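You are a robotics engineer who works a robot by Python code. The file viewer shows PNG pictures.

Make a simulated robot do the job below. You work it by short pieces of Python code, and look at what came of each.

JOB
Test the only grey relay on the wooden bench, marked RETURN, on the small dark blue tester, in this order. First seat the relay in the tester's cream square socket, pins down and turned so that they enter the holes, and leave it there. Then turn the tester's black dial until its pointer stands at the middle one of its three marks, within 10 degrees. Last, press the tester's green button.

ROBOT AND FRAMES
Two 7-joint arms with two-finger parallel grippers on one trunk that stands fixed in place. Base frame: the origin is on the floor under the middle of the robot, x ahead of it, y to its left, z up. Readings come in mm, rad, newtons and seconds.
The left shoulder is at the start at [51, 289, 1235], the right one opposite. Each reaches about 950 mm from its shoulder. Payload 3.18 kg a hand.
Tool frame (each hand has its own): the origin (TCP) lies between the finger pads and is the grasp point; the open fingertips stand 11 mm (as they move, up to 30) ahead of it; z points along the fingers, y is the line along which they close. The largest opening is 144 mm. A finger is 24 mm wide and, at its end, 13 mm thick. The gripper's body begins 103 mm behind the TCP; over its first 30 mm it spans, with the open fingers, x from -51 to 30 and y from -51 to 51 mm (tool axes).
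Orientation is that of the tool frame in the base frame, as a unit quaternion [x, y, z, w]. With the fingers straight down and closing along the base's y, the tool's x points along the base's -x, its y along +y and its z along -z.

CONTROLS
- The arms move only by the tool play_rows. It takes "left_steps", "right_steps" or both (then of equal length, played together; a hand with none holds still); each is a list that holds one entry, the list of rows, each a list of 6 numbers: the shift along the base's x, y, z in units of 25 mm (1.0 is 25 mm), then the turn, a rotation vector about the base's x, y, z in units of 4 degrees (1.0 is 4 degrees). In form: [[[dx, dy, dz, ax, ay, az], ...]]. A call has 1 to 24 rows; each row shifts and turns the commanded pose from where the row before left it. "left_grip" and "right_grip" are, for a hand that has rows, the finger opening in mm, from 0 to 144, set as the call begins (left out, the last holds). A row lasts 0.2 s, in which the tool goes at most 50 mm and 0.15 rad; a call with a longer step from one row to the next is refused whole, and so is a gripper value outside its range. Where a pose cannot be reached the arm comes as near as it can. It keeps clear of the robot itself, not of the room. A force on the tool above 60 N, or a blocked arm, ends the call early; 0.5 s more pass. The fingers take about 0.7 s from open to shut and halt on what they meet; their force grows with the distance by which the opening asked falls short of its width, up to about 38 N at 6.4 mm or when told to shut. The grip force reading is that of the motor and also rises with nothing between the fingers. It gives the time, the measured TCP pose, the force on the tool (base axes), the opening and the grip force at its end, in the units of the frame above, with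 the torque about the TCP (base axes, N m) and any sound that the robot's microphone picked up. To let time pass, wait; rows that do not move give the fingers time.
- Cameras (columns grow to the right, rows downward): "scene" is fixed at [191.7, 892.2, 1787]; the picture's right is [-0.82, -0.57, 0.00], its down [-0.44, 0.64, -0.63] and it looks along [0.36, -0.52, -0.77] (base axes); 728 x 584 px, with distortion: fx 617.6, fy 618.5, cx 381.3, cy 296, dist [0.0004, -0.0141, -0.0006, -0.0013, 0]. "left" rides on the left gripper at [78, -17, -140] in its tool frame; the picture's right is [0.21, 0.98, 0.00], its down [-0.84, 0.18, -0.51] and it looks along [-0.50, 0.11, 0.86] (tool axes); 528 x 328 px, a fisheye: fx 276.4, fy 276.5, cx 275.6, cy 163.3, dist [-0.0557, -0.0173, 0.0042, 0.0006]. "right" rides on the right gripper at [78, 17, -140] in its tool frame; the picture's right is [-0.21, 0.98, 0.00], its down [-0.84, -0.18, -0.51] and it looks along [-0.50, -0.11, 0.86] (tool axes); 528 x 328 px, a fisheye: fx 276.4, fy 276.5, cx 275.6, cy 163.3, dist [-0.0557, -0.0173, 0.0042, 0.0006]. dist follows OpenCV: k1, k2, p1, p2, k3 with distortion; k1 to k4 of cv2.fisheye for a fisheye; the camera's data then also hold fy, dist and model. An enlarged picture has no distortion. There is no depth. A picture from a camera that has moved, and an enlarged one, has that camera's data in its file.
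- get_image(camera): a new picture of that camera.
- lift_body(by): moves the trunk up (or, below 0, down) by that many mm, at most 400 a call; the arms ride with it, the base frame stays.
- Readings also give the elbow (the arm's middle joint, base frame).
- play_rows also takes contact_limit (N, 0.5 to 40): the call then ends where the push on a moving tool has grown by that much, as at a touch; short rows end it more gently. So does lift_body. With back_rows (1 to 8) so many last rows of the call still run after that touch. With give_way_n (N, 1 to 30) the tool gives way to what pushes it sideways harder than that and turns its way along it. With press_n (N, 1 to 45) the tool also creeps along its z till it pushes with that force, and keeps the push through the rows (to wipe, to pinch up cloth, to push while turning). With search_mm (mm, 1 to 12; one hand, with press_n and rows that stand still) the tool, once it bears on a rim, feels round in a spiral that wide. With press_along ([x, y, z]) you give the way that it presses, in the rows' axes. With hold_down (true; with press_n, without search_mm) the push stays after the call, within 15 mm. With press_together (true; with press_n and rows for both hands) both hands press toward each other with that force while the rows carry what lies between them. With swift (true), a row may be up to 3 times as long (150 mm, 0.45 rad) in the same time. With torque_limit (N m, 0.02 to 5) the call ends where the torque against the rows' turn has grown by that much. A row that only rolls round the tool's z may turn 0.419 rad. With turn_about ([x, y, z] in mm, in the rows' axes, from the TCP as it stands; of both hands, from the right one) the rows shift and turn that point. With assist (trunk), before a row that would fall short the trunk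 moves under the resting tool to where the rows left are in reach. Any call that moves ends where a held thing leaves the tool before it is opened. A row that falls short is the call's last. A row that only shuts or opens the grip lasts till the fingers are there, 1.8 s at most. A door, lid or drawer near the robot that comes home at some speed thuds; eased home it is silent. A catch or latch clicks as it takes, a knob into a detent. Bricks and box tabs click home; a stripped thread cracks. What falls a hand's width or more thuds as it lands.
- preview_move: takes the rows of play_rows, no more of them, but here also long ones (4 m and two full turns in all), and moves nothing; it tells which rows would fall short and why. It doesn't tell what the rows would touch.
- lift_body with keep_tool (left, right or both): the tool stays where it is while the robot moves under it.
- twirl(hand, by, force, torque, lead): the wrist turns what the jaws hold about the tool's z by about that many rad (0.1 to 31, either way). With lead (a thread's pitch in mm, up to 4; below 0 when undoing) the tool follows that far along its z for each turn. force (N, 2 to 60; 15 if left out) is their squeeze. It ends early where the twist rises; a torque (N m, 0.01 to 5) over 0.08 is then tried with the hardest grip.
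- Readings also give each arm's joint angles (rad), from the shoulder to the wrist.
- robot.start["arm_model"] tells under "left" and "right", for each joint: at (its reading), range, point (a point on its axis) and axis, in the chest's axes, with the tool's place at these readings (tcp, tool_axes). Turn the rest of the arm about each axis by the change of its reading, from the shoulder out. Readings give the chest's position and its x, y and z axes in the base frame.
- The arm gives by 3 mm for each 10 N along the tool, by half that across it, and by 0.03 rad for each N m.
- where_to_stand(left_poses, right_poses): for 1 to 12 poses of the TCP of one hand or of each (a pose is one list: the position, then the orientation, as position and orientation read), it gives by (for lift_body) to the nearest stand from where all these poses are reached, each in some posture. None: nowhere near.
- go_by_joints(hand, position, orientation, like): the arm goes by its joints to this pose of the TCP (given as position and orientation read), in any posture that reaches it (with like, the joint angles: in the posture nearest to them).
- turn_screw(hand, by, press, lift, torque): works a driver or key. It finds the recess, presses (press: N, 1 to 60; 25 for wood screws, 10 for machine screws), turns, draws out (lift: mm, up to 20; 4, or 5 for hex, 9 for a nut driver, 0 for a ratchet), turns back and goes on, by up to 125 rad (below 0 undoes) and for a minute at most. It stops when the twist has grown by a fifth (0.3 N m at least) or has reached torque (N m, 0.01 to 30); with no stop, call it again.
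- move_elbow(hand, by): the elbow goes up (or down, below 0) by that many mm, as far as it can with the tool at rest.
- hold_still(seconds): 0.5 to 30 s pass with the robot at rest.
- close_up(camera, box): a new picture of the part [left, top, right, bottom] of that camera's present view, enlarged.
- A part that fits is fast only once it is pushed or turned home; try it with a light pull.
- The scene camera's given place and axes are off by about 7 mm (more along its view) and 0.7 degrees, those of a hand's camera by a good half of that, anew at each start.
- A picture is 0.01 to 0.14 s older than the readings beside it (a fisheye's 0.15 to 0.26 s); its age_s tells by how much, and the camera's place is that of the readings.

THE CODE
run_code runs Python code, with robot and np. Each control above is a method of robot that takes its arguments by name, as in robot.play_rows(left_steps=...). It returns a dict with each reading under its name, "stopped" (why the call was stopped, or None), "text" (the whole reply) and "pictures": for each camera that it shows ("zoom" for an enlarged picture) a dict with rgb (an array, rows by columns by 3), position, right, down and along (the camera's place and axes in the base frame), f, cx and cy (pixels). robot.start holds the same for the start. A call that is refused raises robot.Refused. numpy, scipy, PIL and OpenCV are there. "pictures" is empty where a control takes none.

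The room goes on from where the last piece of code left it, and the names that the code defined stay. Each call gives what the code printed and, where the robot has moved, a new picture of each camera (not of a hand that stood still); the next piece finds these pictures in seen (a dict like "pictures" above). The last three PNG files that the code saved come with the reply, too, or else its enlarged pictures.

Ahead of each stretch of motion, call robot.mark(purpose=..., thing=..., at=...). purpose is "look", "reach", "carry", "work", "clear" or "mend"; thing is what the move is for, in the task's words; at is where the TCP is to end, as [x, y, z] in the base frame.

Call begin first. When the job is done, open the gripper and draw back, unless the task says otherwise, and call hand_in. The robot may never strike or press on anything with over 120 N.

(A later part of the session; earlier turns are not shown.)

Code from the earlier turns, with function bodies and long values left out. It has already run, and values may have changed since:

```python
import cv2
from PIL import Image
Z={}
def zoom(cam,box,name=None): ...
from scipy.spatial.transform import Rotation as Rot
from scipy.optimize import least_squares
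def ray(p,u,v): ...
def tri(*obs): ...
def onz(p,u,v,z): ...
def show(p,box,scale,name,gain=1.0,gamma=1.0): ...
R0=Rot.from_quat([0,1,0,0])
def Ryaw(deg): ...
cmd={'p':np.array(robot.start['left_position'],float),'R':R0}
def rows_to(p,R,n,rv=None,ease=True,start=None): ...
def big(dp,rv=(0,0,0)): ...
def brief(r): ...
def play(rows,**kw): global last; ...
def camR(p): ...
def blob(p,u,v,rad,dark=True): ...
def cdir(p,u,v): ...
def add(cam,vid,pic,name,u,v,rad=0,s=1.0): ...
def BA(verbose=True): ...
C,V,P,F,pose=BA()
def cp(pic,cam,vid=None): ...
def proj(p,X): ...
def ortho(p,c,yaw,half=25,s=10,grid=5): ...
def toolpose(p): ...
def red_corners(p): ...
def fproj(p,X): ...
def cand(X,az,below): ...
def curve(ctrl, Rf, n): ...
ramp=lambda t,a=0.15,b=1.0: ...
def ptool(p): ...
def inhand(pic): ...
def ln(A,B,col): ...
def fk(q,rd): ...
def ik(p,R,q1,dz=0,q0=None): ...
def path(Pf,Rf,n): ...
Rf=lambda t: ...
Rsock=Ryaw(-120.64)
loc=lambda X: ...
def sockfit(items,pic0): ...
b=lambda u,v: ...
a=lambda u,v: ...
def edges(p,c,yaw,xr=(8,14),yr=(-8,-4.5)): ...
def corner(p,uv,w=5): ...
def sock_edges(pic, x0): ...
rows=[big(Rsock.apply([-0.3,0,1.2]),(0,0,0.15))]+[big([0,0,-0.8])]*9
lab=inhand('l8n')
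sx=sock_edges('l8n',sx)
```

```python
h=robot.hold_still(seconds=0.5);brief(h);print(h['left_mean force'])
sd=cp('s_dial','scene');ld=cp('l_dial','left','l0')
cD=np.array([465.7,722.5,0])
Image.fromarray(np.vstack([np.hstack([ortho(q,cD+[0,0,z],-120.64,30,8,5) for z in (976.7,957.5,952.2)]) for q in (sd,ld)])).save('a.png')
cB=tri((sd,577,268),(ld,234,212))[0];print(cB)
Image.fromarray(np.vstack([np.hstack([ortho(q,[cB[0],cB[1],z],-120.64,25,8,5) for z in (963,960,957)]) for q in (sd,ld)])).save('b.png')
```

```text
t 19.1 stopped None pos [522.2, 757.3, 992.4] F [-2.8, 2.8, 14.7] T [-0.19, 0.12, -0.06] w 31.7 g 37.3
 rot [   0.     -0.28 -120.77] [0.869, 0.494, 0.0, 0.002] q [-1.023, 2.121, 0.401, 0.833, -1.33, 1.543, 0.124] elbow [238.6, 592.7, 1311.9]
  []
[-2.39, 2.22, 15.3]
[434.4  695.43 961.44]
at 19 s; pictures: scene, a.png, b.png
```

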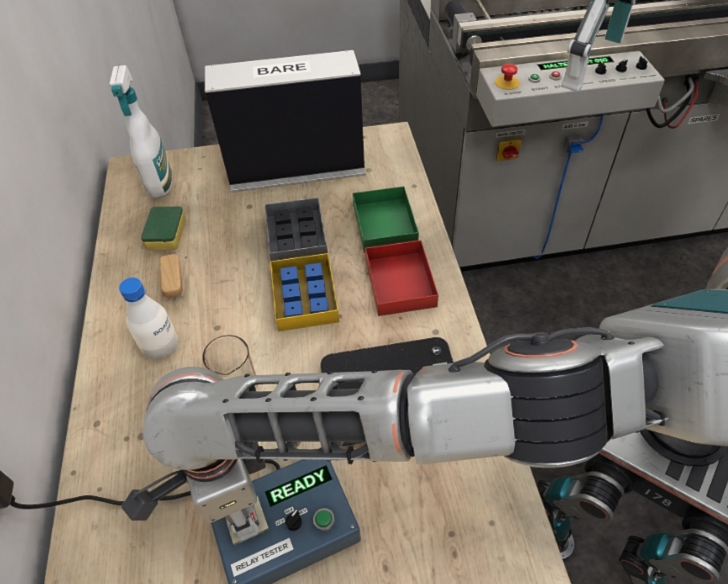

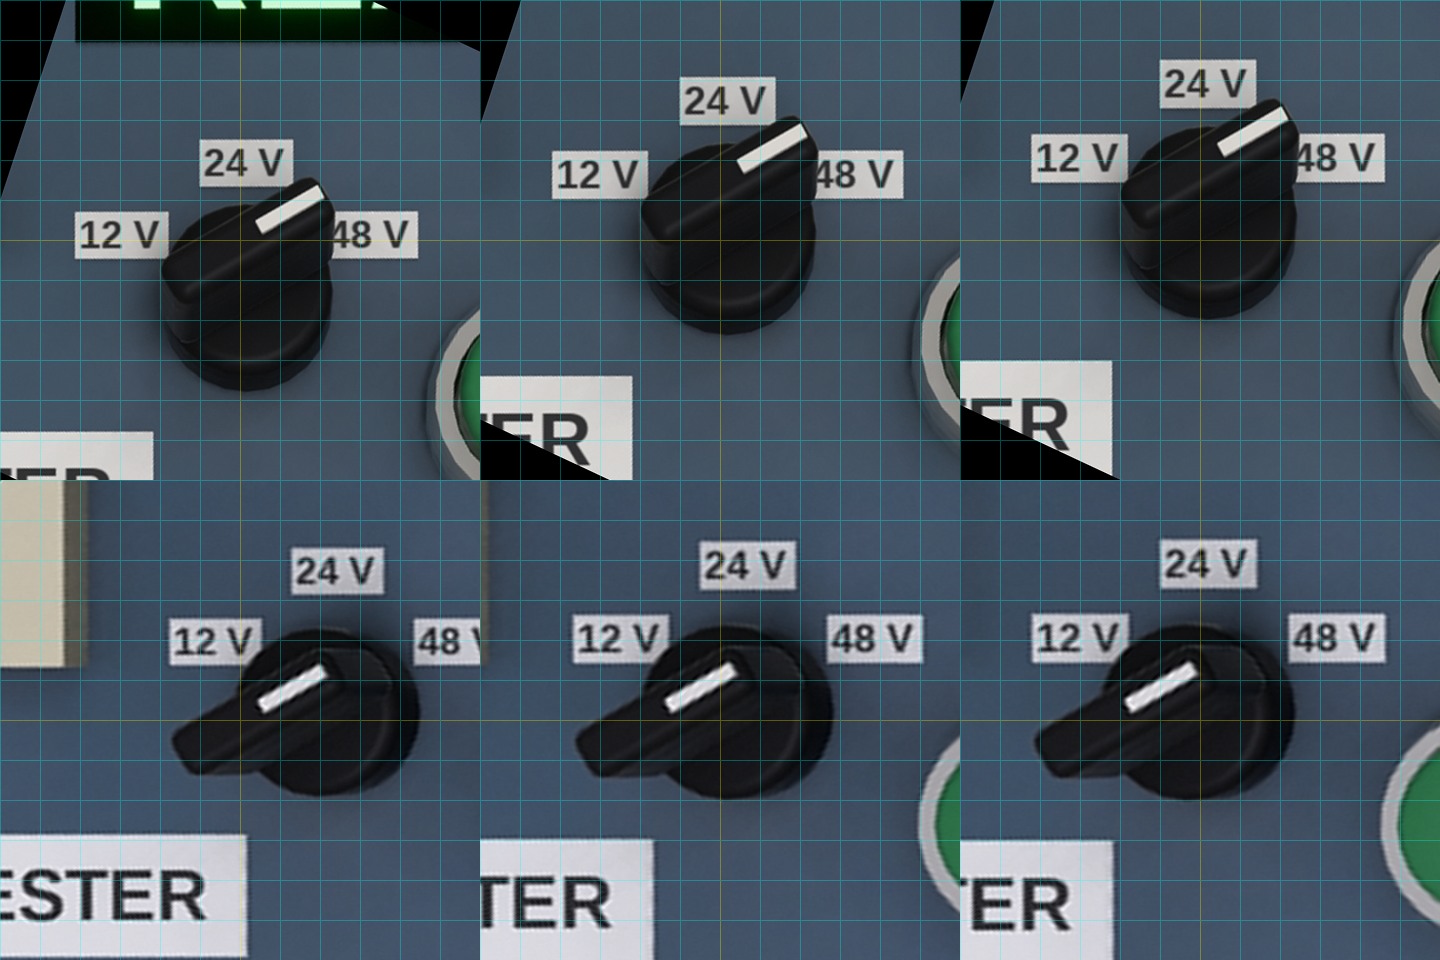

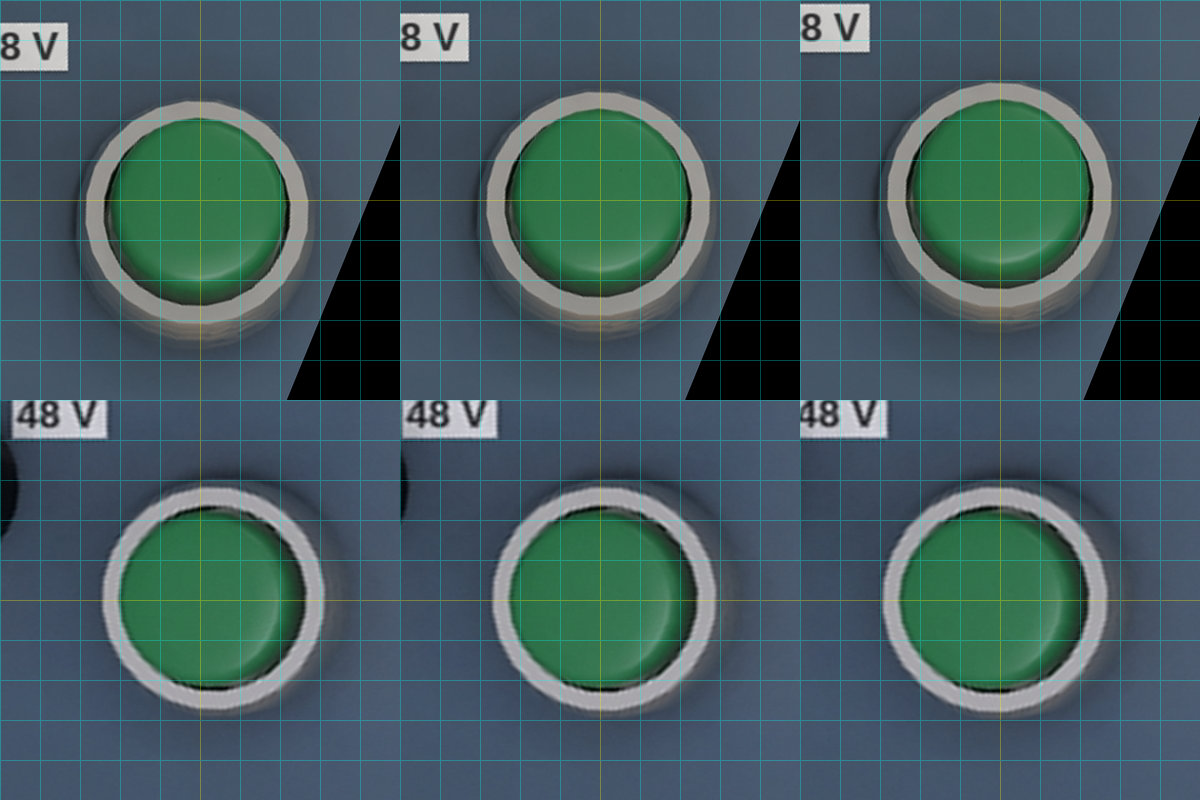

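```python
cmd['p']=cmd['p']+[0,0,-3.6]
OFF=np.array([-0.4,1.9,1.4]);DC=np.array([466.05,721.1,976.7])
robot.mark(purpose='clear',thing='grey relay, left in the socket',at=[521.5,758,1022.])
r=play([big([-0.15,0.15,1.7])]*2+[[0]*6])
zoom('left',[232,80,332,178],'l9n');lab=inhand('l9n');sx=sock_edges('l9n',sx);print('top of relay above socket',sx[2]-lab[2])
if sx[2]-lab[2]<20.2:
    play([[0]*6]*2+[big([0,0,d]) for d in (3,8,10,8)],left_grip=44)
    dh=DC+OFF+[0,0,29.5+13]
    robot.mark(purpose='reach',thing="tester's black dial",at=[465.7,723,996.5])
    y0=np.degrees((cmd['R']*R0.inv()).as_rotvec()[2])
    rows=curve([cmd['p']+[-8,-5,9],dh+[0,0,7],dh],lambda t:Ryaw(y0+(-90.64-y0)*t),6)
    play(rows+[[0]*6]*2,left_grip=22)
    zoom('left',[215,40,345,190],'l10');zoom('scene',[205,470,345,560],'s10')
```

```text
t 19.9 stopped None pos [522.2, 757.3, 992.4] F [-0.5, 1.9, 8.8] T [-0.06, 0.07, 0.0] w 31.7 g 36.8
 rot [   0.     -0.28 -120.77] [0.869, 0.494, 0.0, 0.002] q [-1.014, 2.119, 0.398, 0.84, -1.332, 1.541, 0.127] elbow [235.8, 592.8, 1315.9]
  ["left joints allow a turn about the tool's z of: [3.142, -2.967]"]
l9n 5.02 times; it has an f, cx and cy of its own (528, 528, 3) 1386.4 229.1 446.8
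l9n label [-1.37 -8.33 12.34] [0.25 0.33 0.01] 0.1337134889611269
l9n socket [-0.71 -0.48 31.87] [-0.16  0.06 -0.34] 0.017013043955669552
top of relay above socket 19.526007993243585
t 22.6 stopped None pos [521.7, 757.2, 1017.9] F [0.1, 0.1, 1.0] T [0.02, 0.02, -0.02] w 44.6 g 0.0
 rot [   0.14   -0.14 -120.77] [0.869, 0.494, 0.001, 0.001] q [-0.956, 2.133, 0.367, 0.833, -1.347, 1.593, 0.105] elbow [234.1, 590.1, 1327.1]
  ["left joints allow a turn about the tool's z of: [2.967, -2.967]"]
max step 18.435423174423647 0.10680122185722361
t 24.4 stopped None pos [465.6, 723.1, 1020.2] F [-0.2, -0.2, 0.8] T [-0.01, -0.03, -0.01] w 22.6 g 0.0
 rot [  0.13   0.   -90.65] [0.711, 0.703, 0.001, 0.0] q [-0.525, 1.965, 0.164, 1.271, -1.576, 1.56, 0.876] elbow [151.2, 621.0, 1342.0]
  ["left joints allow a turn about the tool's z of: [3.84, -2.094]"]
l10 3.19 times; it has an f, cx and cy of its own (528, 528, 3) 881.7 247.3 440.0
s10 5.20 times; it has an f, cx and cy of its own (581, 728, 3) 3211.9 916.2 -847.7
at 24 s; pictures: scene, left, 102_zoom.png, 105_zoom.png, 106_zoom.png
```

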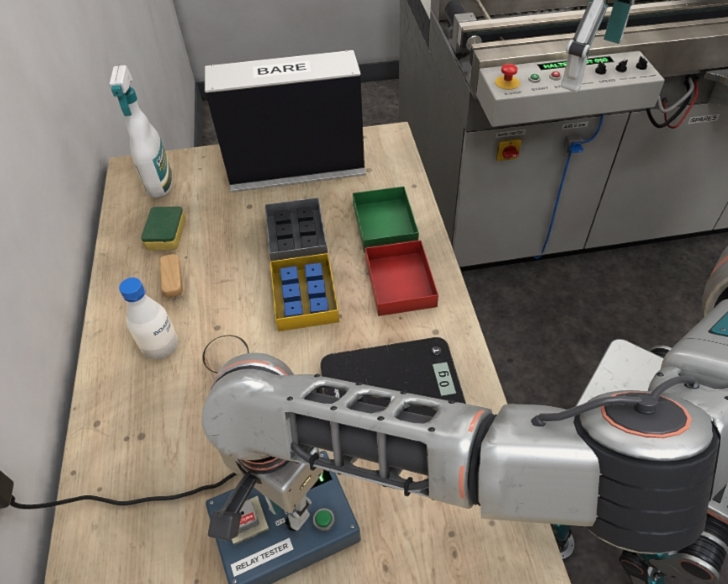

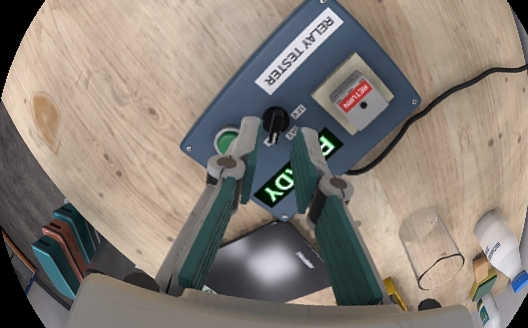

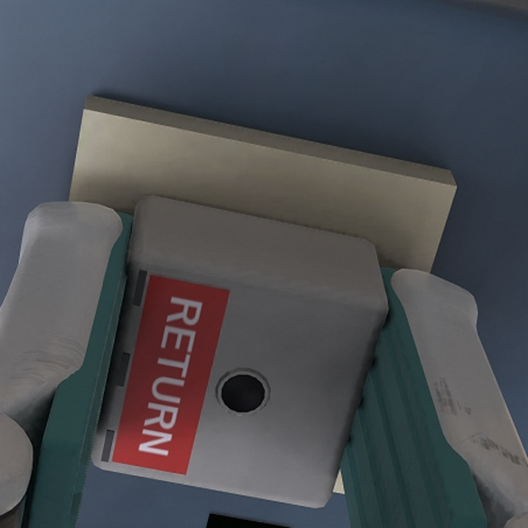

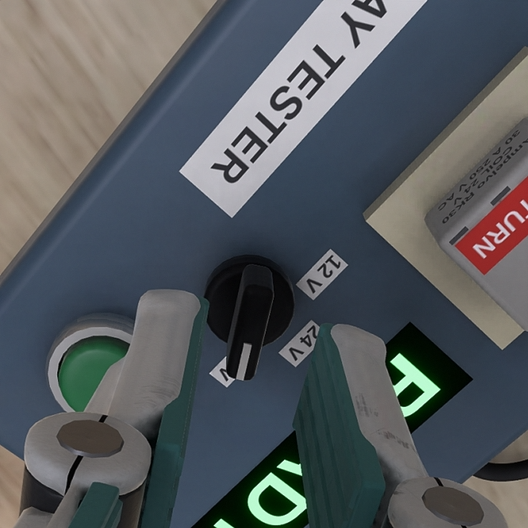

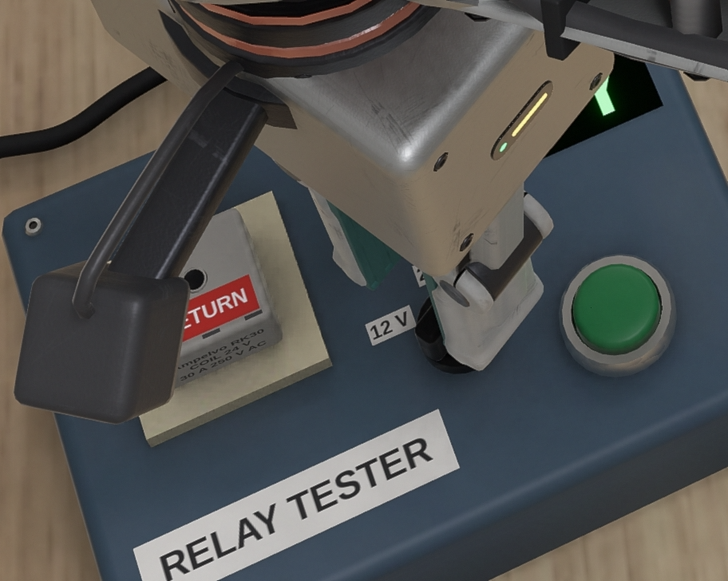

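```python
zoom('left',[305,48,400,140],'l10r')
st=cp('s_tes','scene')
W={'labTR':onz(st,384,389,952.2),'labBR':onz(st,399,434.5,952.2),'dispBL':onz(st,301.5,258,952.2),'dispTL':onz(st,279.5,194,952.2)}
it=[('l10',loc(W['labTR']),(232.5,217.5),1),('l10',loc(W['labBR']),(179,171.5),1),('l10',loc(W['dispBL']),(411,321.5),1),('l10',loc(W['dispTL']),(473,379),1),('l10',(-24,-24,0),(367.5,222),1),('l10',(-24,24,0),(513,352),50)]
x=sockfit(it,'l10');T=lambda X:Rot.from_rotvec(x[3:]).apply(loc(X))+x[:3]
print('dial top centre in tool',T(DC))
t=ptool(cp('l10','left'));z=T(DC)[2]
print('pointer',onz(t,247.5,344,z),onz(t,240,379.5,z))
Image.fromarray(ortho(t,[0,0,z],0,20,12,5)).save('a.png');Image.fromarray(cv2.resize(Z['l10r']['rgb'],None,fx=2,fy=2,interpolation=cv2.INTER_CUBIC)).save('b.png')
```

```text
l10r 4.48 times; it has an f, cx and cy of its own (528, 528, 3) 1238.4 -133.0 622.7
by readings [33.09 54.61 61.86] [ 0.14 -0.08 29.75]
socket in tool [33.66 54.25 62.59] [ 0.29  0.02 29.64] res [-2.45 -0.17  2.24  0.46  0.49  0.57  0.12  0.2  -0.4  -0.99 -0.22 -0.06  0.45  0.28]
dial top centre in tool [-1.24 -0.05 43.38]
pointer [-2.78 -0.47 43.38] [-11.78  -0.25  43.38]
at 24 s; pictures: a.png, b.png
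```

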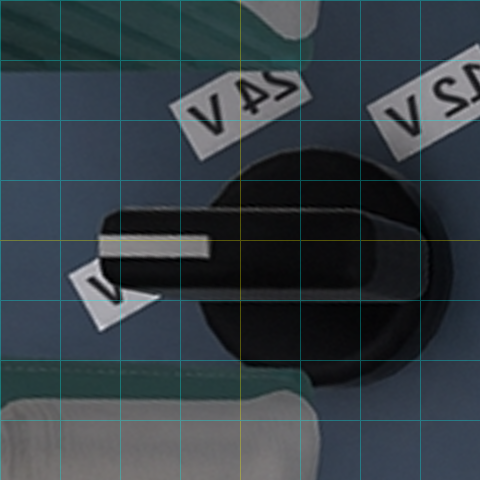

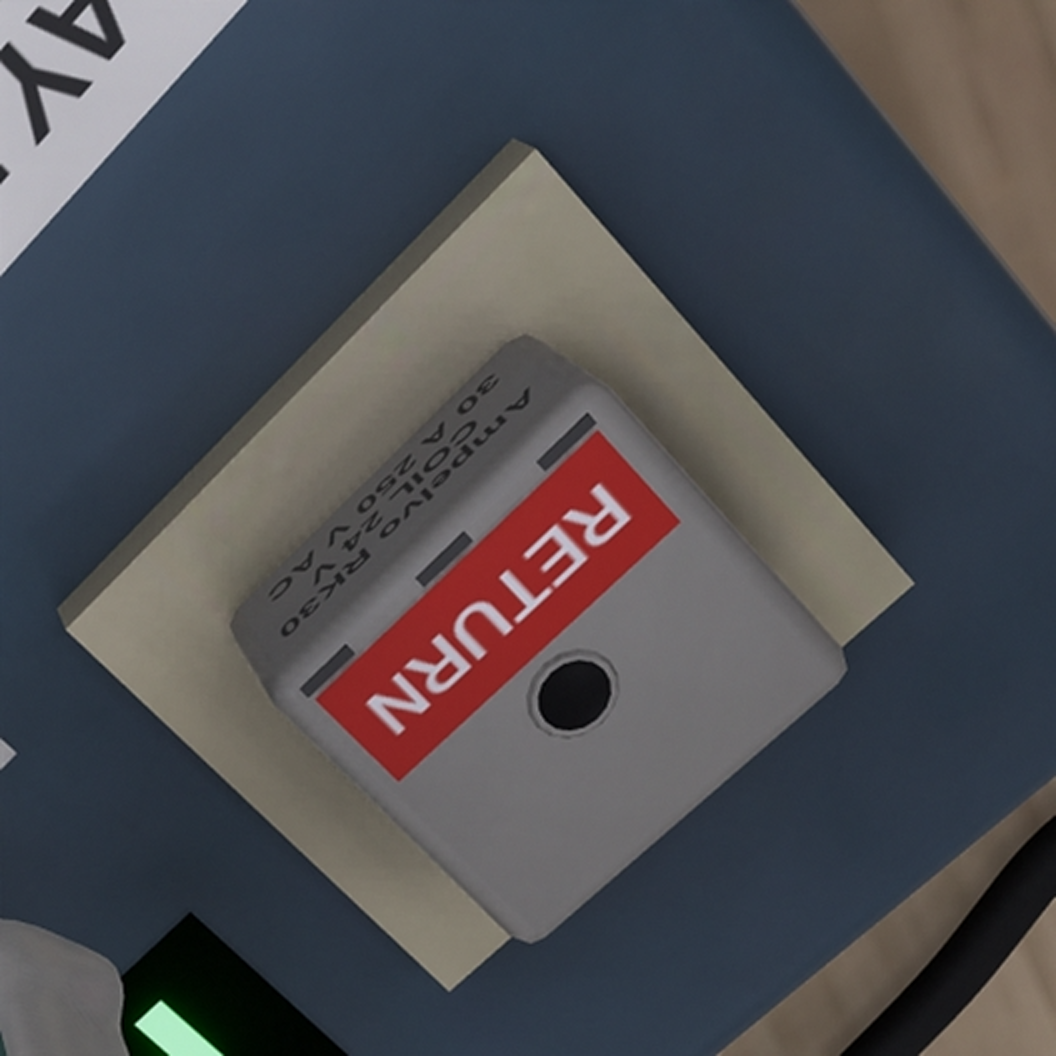

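```python
def relay_seat(pic,cs):
    it=[(pic,M,uv,.5) for M,uv in cs]
    x=sockfit(it,pic);t=ptool(cp(pic,'left'));Rr=Rot.from_rotvec(x[3:])
    q=dict(t);q.update(position=Rr.inv().apply(t['position']-x[:3]),**{k:Rr.inv().apply(t[k]) for k in ('right','down','along')})
    uv=red_corners(q);X=np.array([onz(q,*w,-19.6) for w in uv]);M=np.c_[np.sign(X-X.mean(0))[:,:2]*[13.05,4.76],np.zeros(4)]
    s=least_squares(lambda y:np.r_[(proj(q,Rot.from_rotvec(y[3:]).apply(M)+y[:3])-uv).ravel()/.3,y[3:5]/.03],np.r_[X.mean(0),0,0,0])
    print('label in socket frame',s.x[:3],np.degrees(s.x[3:]),'at 19.6:',X.mean(0))
relay_seat('l10r',[((24,-24,0),a(535,149)),((24,24,0),a(915,584)),((-24,24,0),a(450,992)),((-24,-24,0),a(65,628))])
gd=cmd['p']+cmd['R'].apply([-0.9,-0.3,25.0])
robot.mark(purpose='reach',thing="tester's black dial",at=[float(v) for v in gd])
play(rows_to(gd,cmd['R'],4)+[[0]*6],contact_limit=6)
if last['stopped'] is None:
    play([[0]*6]*3,left_grip=3)
zoom('left',[225,90,335,200],'l11')
```

```text
by readings [33.09 54.61 61.86] [ 0.14 -0.08 29.75]
socket in tool [34.17 53.45 60.91] [-0.   -0.16 29.62] res [-0.15 -0.4   0.24  0.12 -0.67 -0.28  0.55  0.57 -0.4  -0.23]
label in socket frame [  0.17  -7.54 -19.49] [ 0.34 -0.34  0.35] at 19.6: [  0.16  -7.58 -19.6 ]
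t 26.0 stopped None pos [463.6, 721.4, 995.3] F [0.0, -0.1, 0.2] T [0.02, 0.01, -0.04] w 22.6 g 0.0
 rot [  0.13   0.   -90.81] [0.712, 0.702, 0.001, 0.0] q [-0.572, 1.946, 0.176, 1.285, -1.567, 1.504, 0.908] elbow [153.5, 623.4, 1333.1]
  ["left joints allow a turn about the tool's z of: [3.84, -2.094]"]
t 27.4 stopped None pos [463.7, 721.5, 995.0] F [-0.1, 0.5, -0.5] T [-0.01, 0.02, 0.01] w 6.8 g 22.5
 rot [  0.13   0.   -90.81] [0.712, 0.702, 0.001, 0.0] q [-0.574, 1.946, 0.176, 1.286, -1.567, 1.503, 0.909] elbow [153.5, 623.4, 1333.1]
  ["left joints allow a turn about the tool's z of: [3.84, -2.094]"]
l11 4.59 times; it has an f, cx and cy of its own (528, 528, 3) 1270.0 242.0 353.7
at 27 s; pictures: scene, left, 111_zoom.png
```

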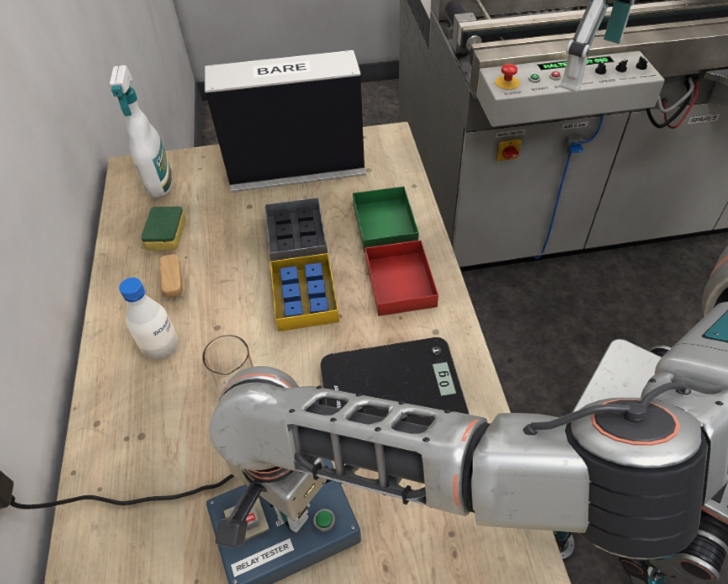

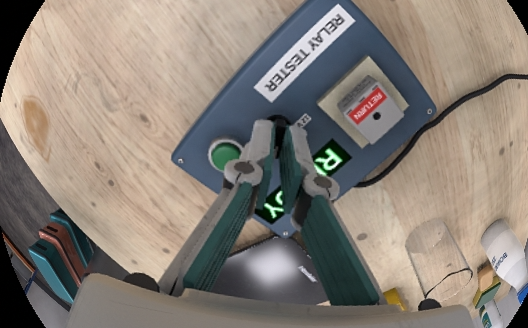

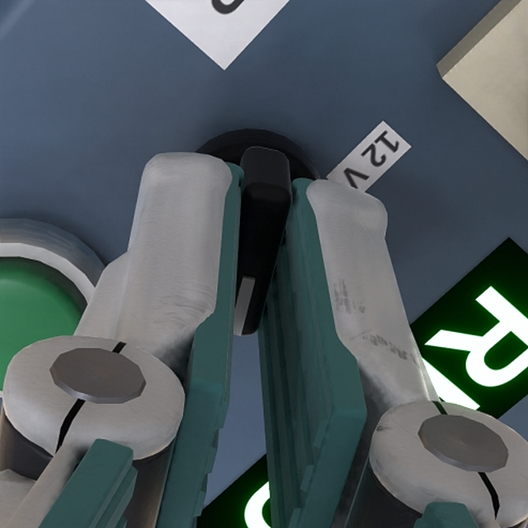

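```python
robot.mark(purpose='work',thing="tester's black dial, to the middle mark",at=[float(v) for v in cmd['p']])
rows=rows_to(cmd['p'],Ryaw(-30.4),10)
pv=robot.preview_move(left_steps=[rows])['text'];print(pv)
if pv.startswith('every'):
    play(rows+[[0]*6],torque_limit=0.6)
    zoom('left',[200,70,360,210],'l12')
```

```text
every row is in reach
t 30.0 stopped None pos [465.2, 721.7, 995.4] F [0.5, 0.2, 0.4] T [-0.07, -0.09, -0.01] w 6.8 g 22.3
 rot [  0.23   0.12 -30.49] [0.263, 0.965, 0.002, -0.001] q [-0.583, 1.95, 0.182, 1.281, -1.566, 1.503, 1.962] elbow [150.4, 625.9, 1333.4]
  ["left joints allow a turn about the tool's z of: [4.887, -1.047]", 'heard: click']
l12 3.04 times; it has an f, cx and cy of its own (528, 528, 3) 839.2 248.1 343.8
at 30 s; pictures: scene, left, 115_zoom.png
```

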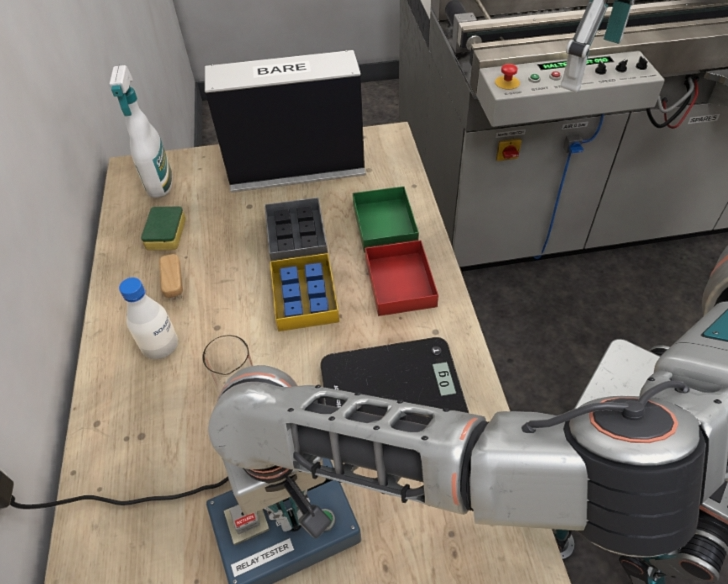

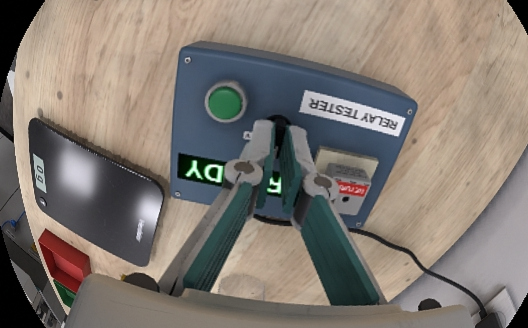

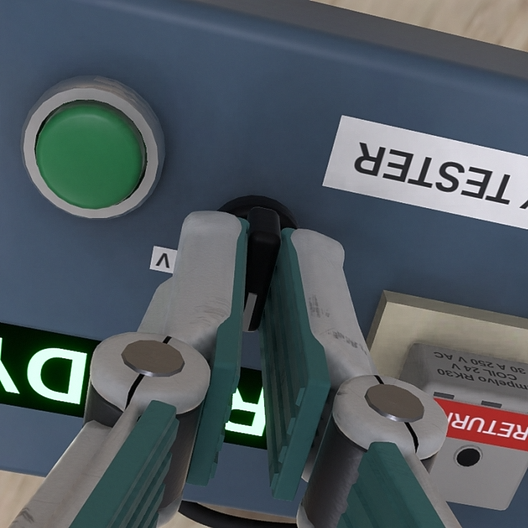

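```python
robot.mark(purpose='clear',thing="tester's black dial",at=[float(v) for v in cmd['p']+[0,0,21]])
play([[0]*6]*2+[big([0,0,d]) for d in (4,9,8)],left_grip=19)
OFF2=np.r_[(gd-DC)[:2],1.0]
bh=cB+OFF2+[0,0,30+10]
robot.mark(purpose='reach',thing="tester's green button",at=[float(v) for v in bh])
rows=curve([cmd['p']+[-15,-12,6],[bh[0],bh[1],cmd['p'][2]+3],bh],lambda t:cmd['R'],5)
play(rows+[[0]*6],left_grip=0)
zoom('left',[235,80,375,190],'l13');zoom('scene',[215,470,345,560],'s13')
```

```text
t 31.9 stopped None pos [466.3, 721.5, 1015.8] F [-0.7, -0.5, -0.4] T [0.0, -0.01, -0.02] w 18.4 g 0.0
 rot [  0.23   0.   -30.38] [0.262, 0.965, 0.002, 0.0] q [-0.525, 1.965, 0.157, 1.283, -1.573, 1.546, 1.946] elbow [153.9, 624.2, 1341.2]
  ["left joints allow a turn about the tool's z of: [4.887, -1.047]"]
max step 12.564234376265818 0.0
t 33.3 stopped None pos [434.1, 694.4, 1000.7] F [-0.1, 0.9, -0.1] T [-0.01, 0.0, 0.0] w 0.0 g 30.2
 rot [  0.23   0.   -30.38] [0.262, 0.965, 0.002, 0.0] q [-0.262, 1.878, -0.03, 1.492, -1.696, 1.546, 2.072] elbow [111.4, 635.1, 1330.5]
  ["left joints allow a turn about the tool's z of: [5.061, -0.873]"]
l13 3.48 times; it has an f, cx and cy of its own (528, 528, 3) 963.0 147.9 373.9
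s13 5.60 times; it has an f, cx and cy of its own (581, 728, 3) 3459.0 930.7 -935.2
at 33 s; pictures: scene, left, 119_zoom.png, 120_zoom.png
```

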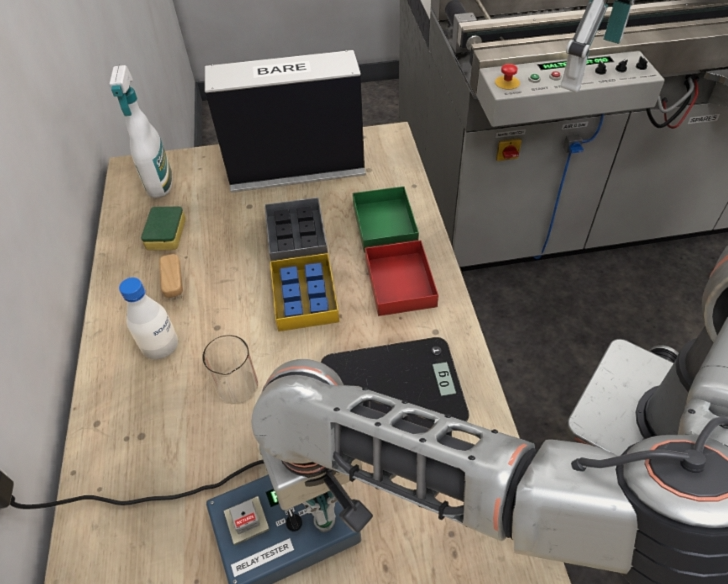

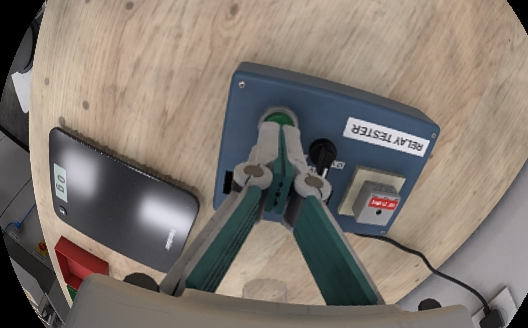

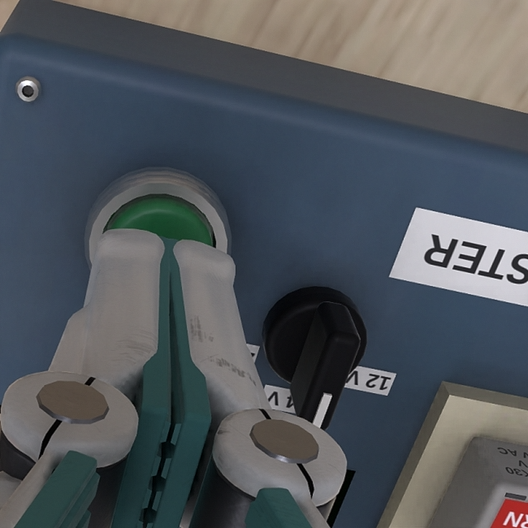

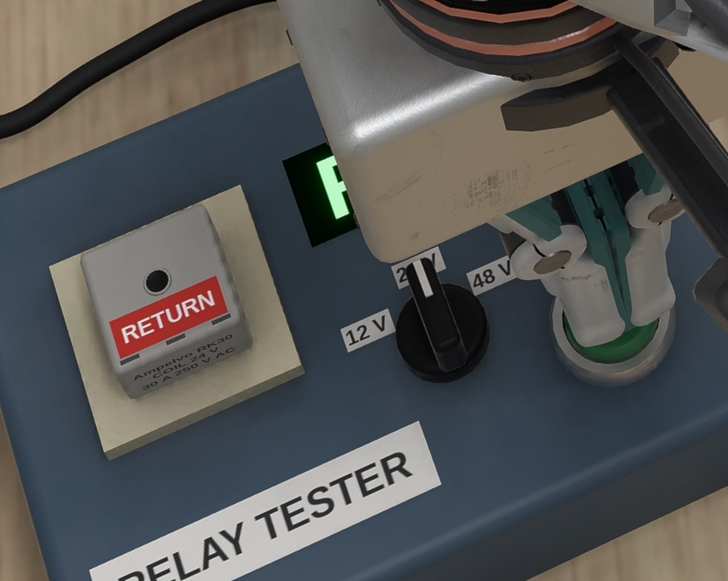

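```python
q=cp('s13','scene');A_,B_=onz(q,417.5,260.5,976.7),onz(q,430,296,976.7);print('pointer azimuth',np.degrees(np.arctan2(*(A_-B_)[1::-1])),A_,B_)
it=[('l13',loc(W['labTR']),(388.5,276),1),('l13',loc(W['labBR']),(417,207.5),1),('l13',(-24,-24,0),(447,390),1),('l13',loc(P['screwB']),(28,89.5),1)]
x=sockfit(it,'l13');print('button in tool',T(cB))
Image.fromarray(np.hstack([ortho(q,DC,-120.64,25,8,5),ortho(ptool(cp('l13','left')),[0,0,T(cB)[2]+3],0,25,8,5)])).save('a.png')
```

```text
pointer azimuth -31.572051257751117 [473.82 715.78 976.7 ] [465.97 720.61 976.7 ]
by readings [-43.75  95.91  42.02] [ 0.13 -0.18 90.29]
socket in tool [-43.41  95.32  46.11] [ 0.7  -0.13 90.69] res [-1.01 -3.51 -1.64 -0.56  1.48  3.9   1.17  0.32  1.67  0.16]
button in tool [ 1.88  0.48 41.21]
at 33 s; pictures: a.png
```

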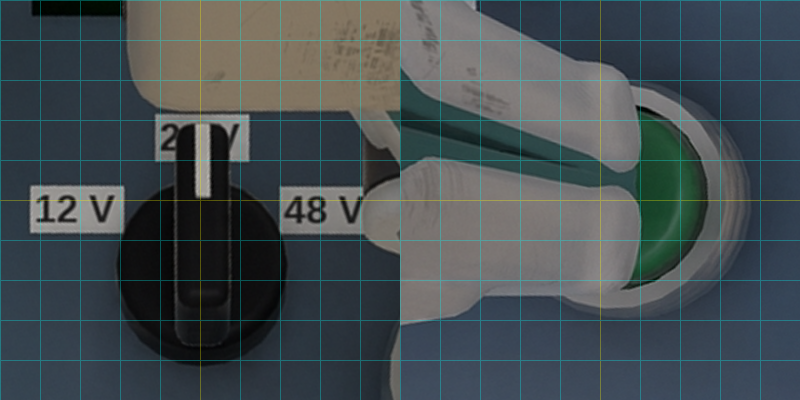

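```python
robot.mark(purpose='work',thing="tester's green button",at=[float(v) for v in cmd['p']+cmd['R'].apply([1.3,0.4,14])])
rows=[big(cmd['R'].apply([1.3,0.4,4])),big([0,0,-3]),big([0,0,-2])]+[big([0,0,-1.1])]*11+[big([0,0,6]),big([0,0,12])]
r=play(rows,contact_limit=11,back_rows=2);print(r['text'])
zoom('right',[490,35,528,95],'r14');zoom('scene',[215,455,365,565],'s14')
```

```text
t 37.3 stopped None pos [432.6, 697.3, 997.9] F [0.0, 0.4, 0.0] T [-0.03, 0.0, 0.02] w 0.0 g 29.8
 rot [  0.23   0.   -30.38] [0.262, 0.965, 0.002, 0.0] q [-0.265, 1.876, -0.033, 1.487, -1.693, 1.539, 2.068] elbow [111.4, 635.1, 1330.5]
  ["left joints allow a turn about the tool's z of: [5.061, -0.873]", 'heard: click']
time_s: 37.3
left_position: [432.6, 697.3, 997.9]
left_orientation: [0.262, 0.965, 0.002, 0.0]
left_contact_force: [0.0, 0.4, 0.0]
left_ft_torque: [-0.03, 0.0, 0.02]
left_gripper_width: 0.0
left_grasp_force: 29.8
left_joint angles: [-0.265, 1.876, -0.033, 1.487, -1.693, 1.539, 2.068]
left_elbow: [111.4, 635.1, 1330.5]
right_position: [416.0, 44.8, 1317.5]
right_orientation: [0.0, 1.0, 0.0, 0.0]
right_contact_force: [-0.1, -0.3, -0.7]
right_ft_torque: [0.01, 0.0, 0.05]
right_gripper_width: 143.8
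right_grasp_force: 0.1
right_joint angles: [2.402, 0.021, -1.693, 1.293, -1.473, 2.11, -2.587]
right_elbow: [298.2, -265.3, 1499.7]
left joints allow a turn about the tool's z of: [5.061, -0.873]
trunk travel left (down, up): [-314.0, 56.0]
chest position: [31.3, -0.6, 1235.8]
chest axes: [[1.0, 0.0, -0.005], [0.0, 1.0, -0.0001], [0.005, 0.0001, 1.0]]
heard: click
r14 1.06 times; it has an f, cx and cy of its own (528, 528, 3) 294.1 -102.8 630.4
s14 4.85 times; it has an f, cx and cy of its own (581, 728, 3) 2996.1 806.1 -746.9
at 37 s; pictures: scene, 123_zoom.png, 124_zoom.png
```

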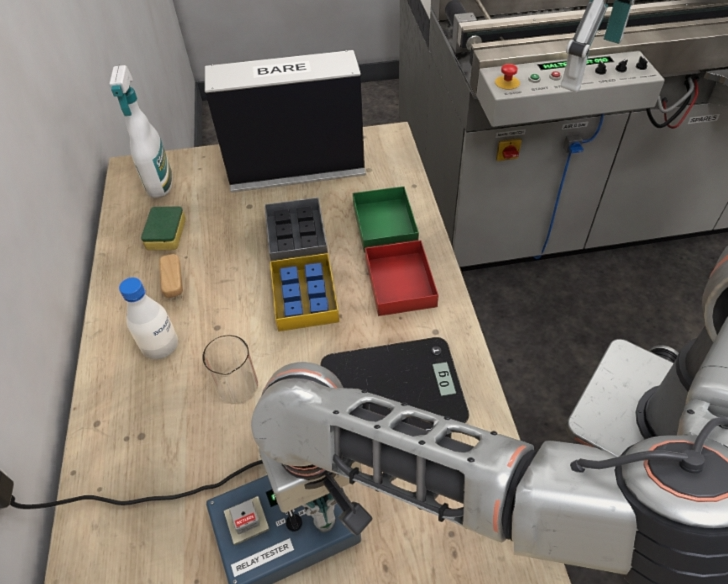

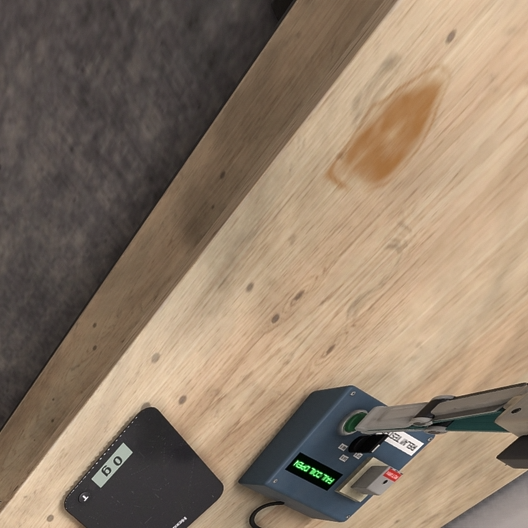

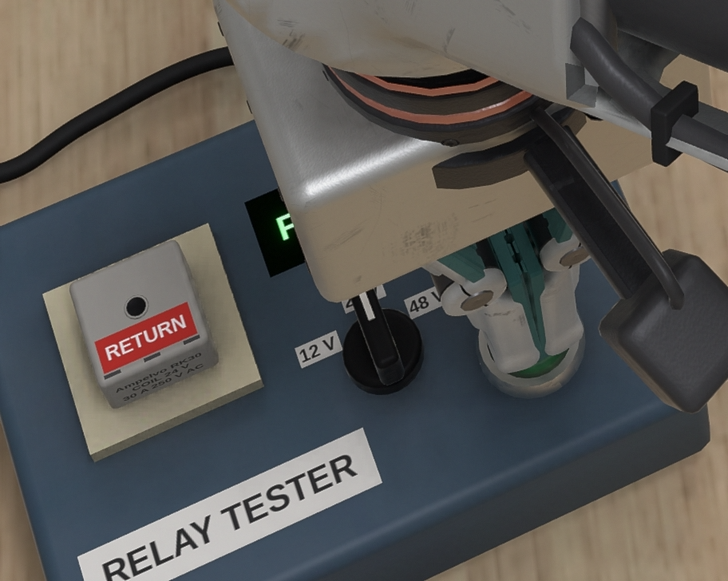

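```python
end=cmd['p']+[-25,-110,190]
robot.mark(purpose='clear',thing='tester',at=[float(v) for v in end])
rows=curve([cmd['p']+[0,0,120],end],lambda t:cmd['R'],9)
pv=robot.preview_move(left_steps=[rows])['text'];print(pv,np.array(rows)[:2,:3].sum(0)*25)
if pv.startswith('every'):
    play(rows[:2]);play(rows[2:],left_grip=144)
    zoom('scene',[200,445,370,584],'s15');zoom('scene',[215,490,280,550],'s15s');zoom('right',[510,60,528,88],'r15')
```

```text
max step 30.61364004379187 0.0
every row is in reach [-0.76 -3.34 40.29]
t 38.2 stopped None pos [432.2, 695.5, 1039.9] F [-0.4, 1.0, -0.5] T [0.0, -0.02, 0.0] w 0.0 g 30.4
 rot [  0.35   0.   -30.38] [0.262, 0.965, 0.003, 0.0] q [-0.188, 1.918, -0.049, 1.482, -1.691, 1.623, 2.026] elbow [104.2, 632.9, 1346.0]
  ["left joints allow a turn about the tool's z of: [4.887, -1.047]"]
t 40.1 stopped None pos [407.5, 585.9, 1188.7] F [-0.2, -0.1, 0.6] T [0.0, 0.01, -0.02] w 143.5 g 0.1
 rot [  0.35   0.12 -30.38] [0.262, 0.965, 0.003, -0.001] q [0.07, 2.14, -0.019, 1.714, -1.6, 1.869, 2.129] elbow [71.0, 596.3, 1432.5]
  ["left joints allow a turn about the tool's z of: [5.061, -0.873]"]
s15 4.18 times; it has an f, cx and cy of its own (581, 728, 3) 2579.4 765.7 -621.6
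s15s 9.67 times; it has an f, cx and cy of its own (581, 728, 3) 5974.1 1657.0 -1874.3
r15 5.14 times; it has an f, cx and cy of its own (528, 528, 3) 1420.3 -1883.7 1059.4
at 40 s; pictures: scene, left, 129_zoom.png, 130_zoom.png, 131_zoom.png
```

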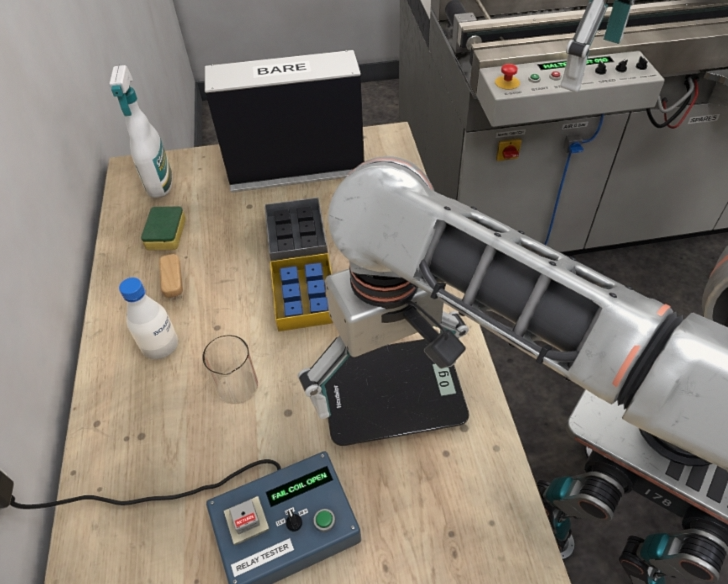

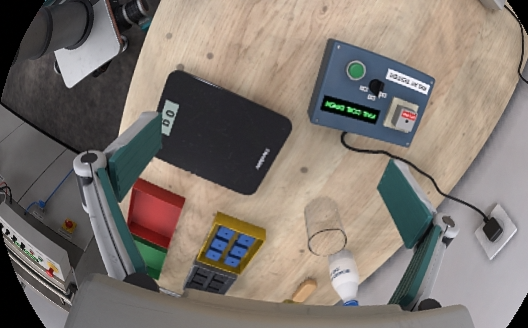

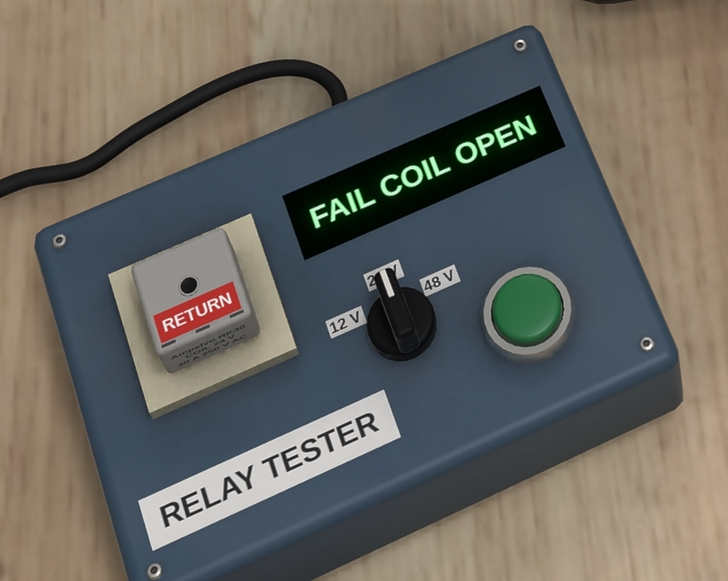

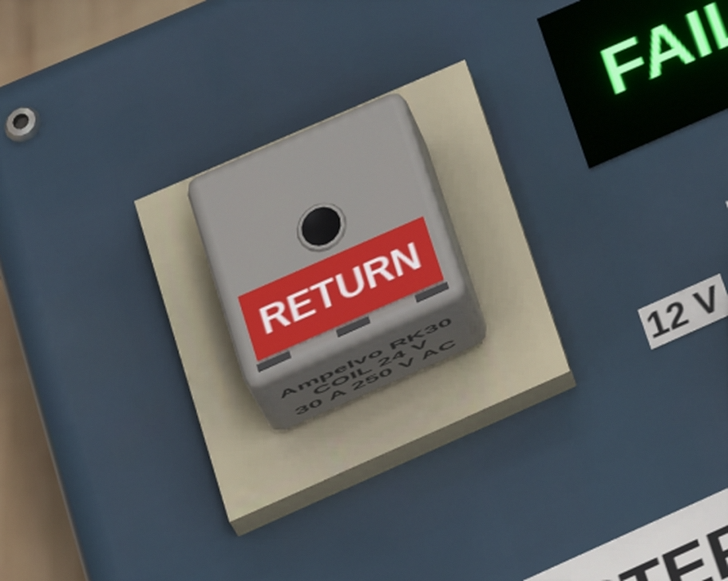

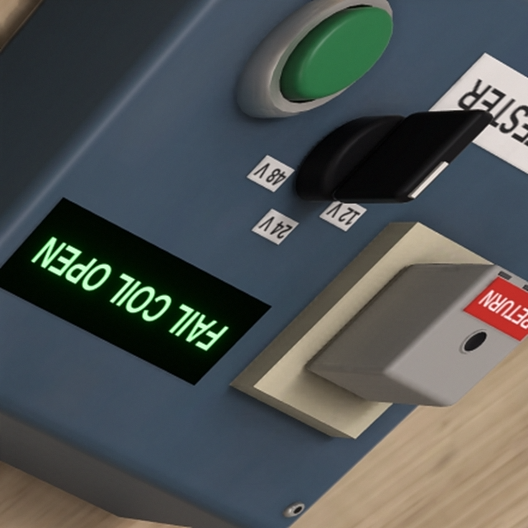

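```python
s_=cp('s15s','scene');r_=cp('r15','right')
vent=tri((s_,321,226),(r_,476,341))[0];cA=tri((s_,465,60),(r_,254,386))[0];cB2=tri((s_,572,371),(r_,416,222.5))[0]
print(vent,cA,cB2,'relay top over socket',vent[2]-(cA[2]+cB2[2])/2)
q=cp('s15','scene');A_,B_=onz(q,381,269.5,976.7),onz(q,390.5,296,976.7);c1,c2=onz(s_,465,60,957.7),onz(s_,572,371,957.7)
print('pointer off the middle mark',np.degrees(np.arctan2(*(A_-B_)[1::-1])-np.arctan2(*(c1-c2)[1::-1])))
print('tester shift',c1-onz(cp('s_sock','scene'),459,57.5,957.7))
```

```text
[518.53 754.94 981.26] [525.94 722.5  961.  ] [484.95 746.9  960.72] relay top over socket 20.3954874032396
pointer off the middle mark -0.6220921379290049
tester shift [-0.95 -0.21  0.  ]
at 40 s; pictures: none, as the robot has not moved
```

Request:
hand_in()

```text
Handed in.
```

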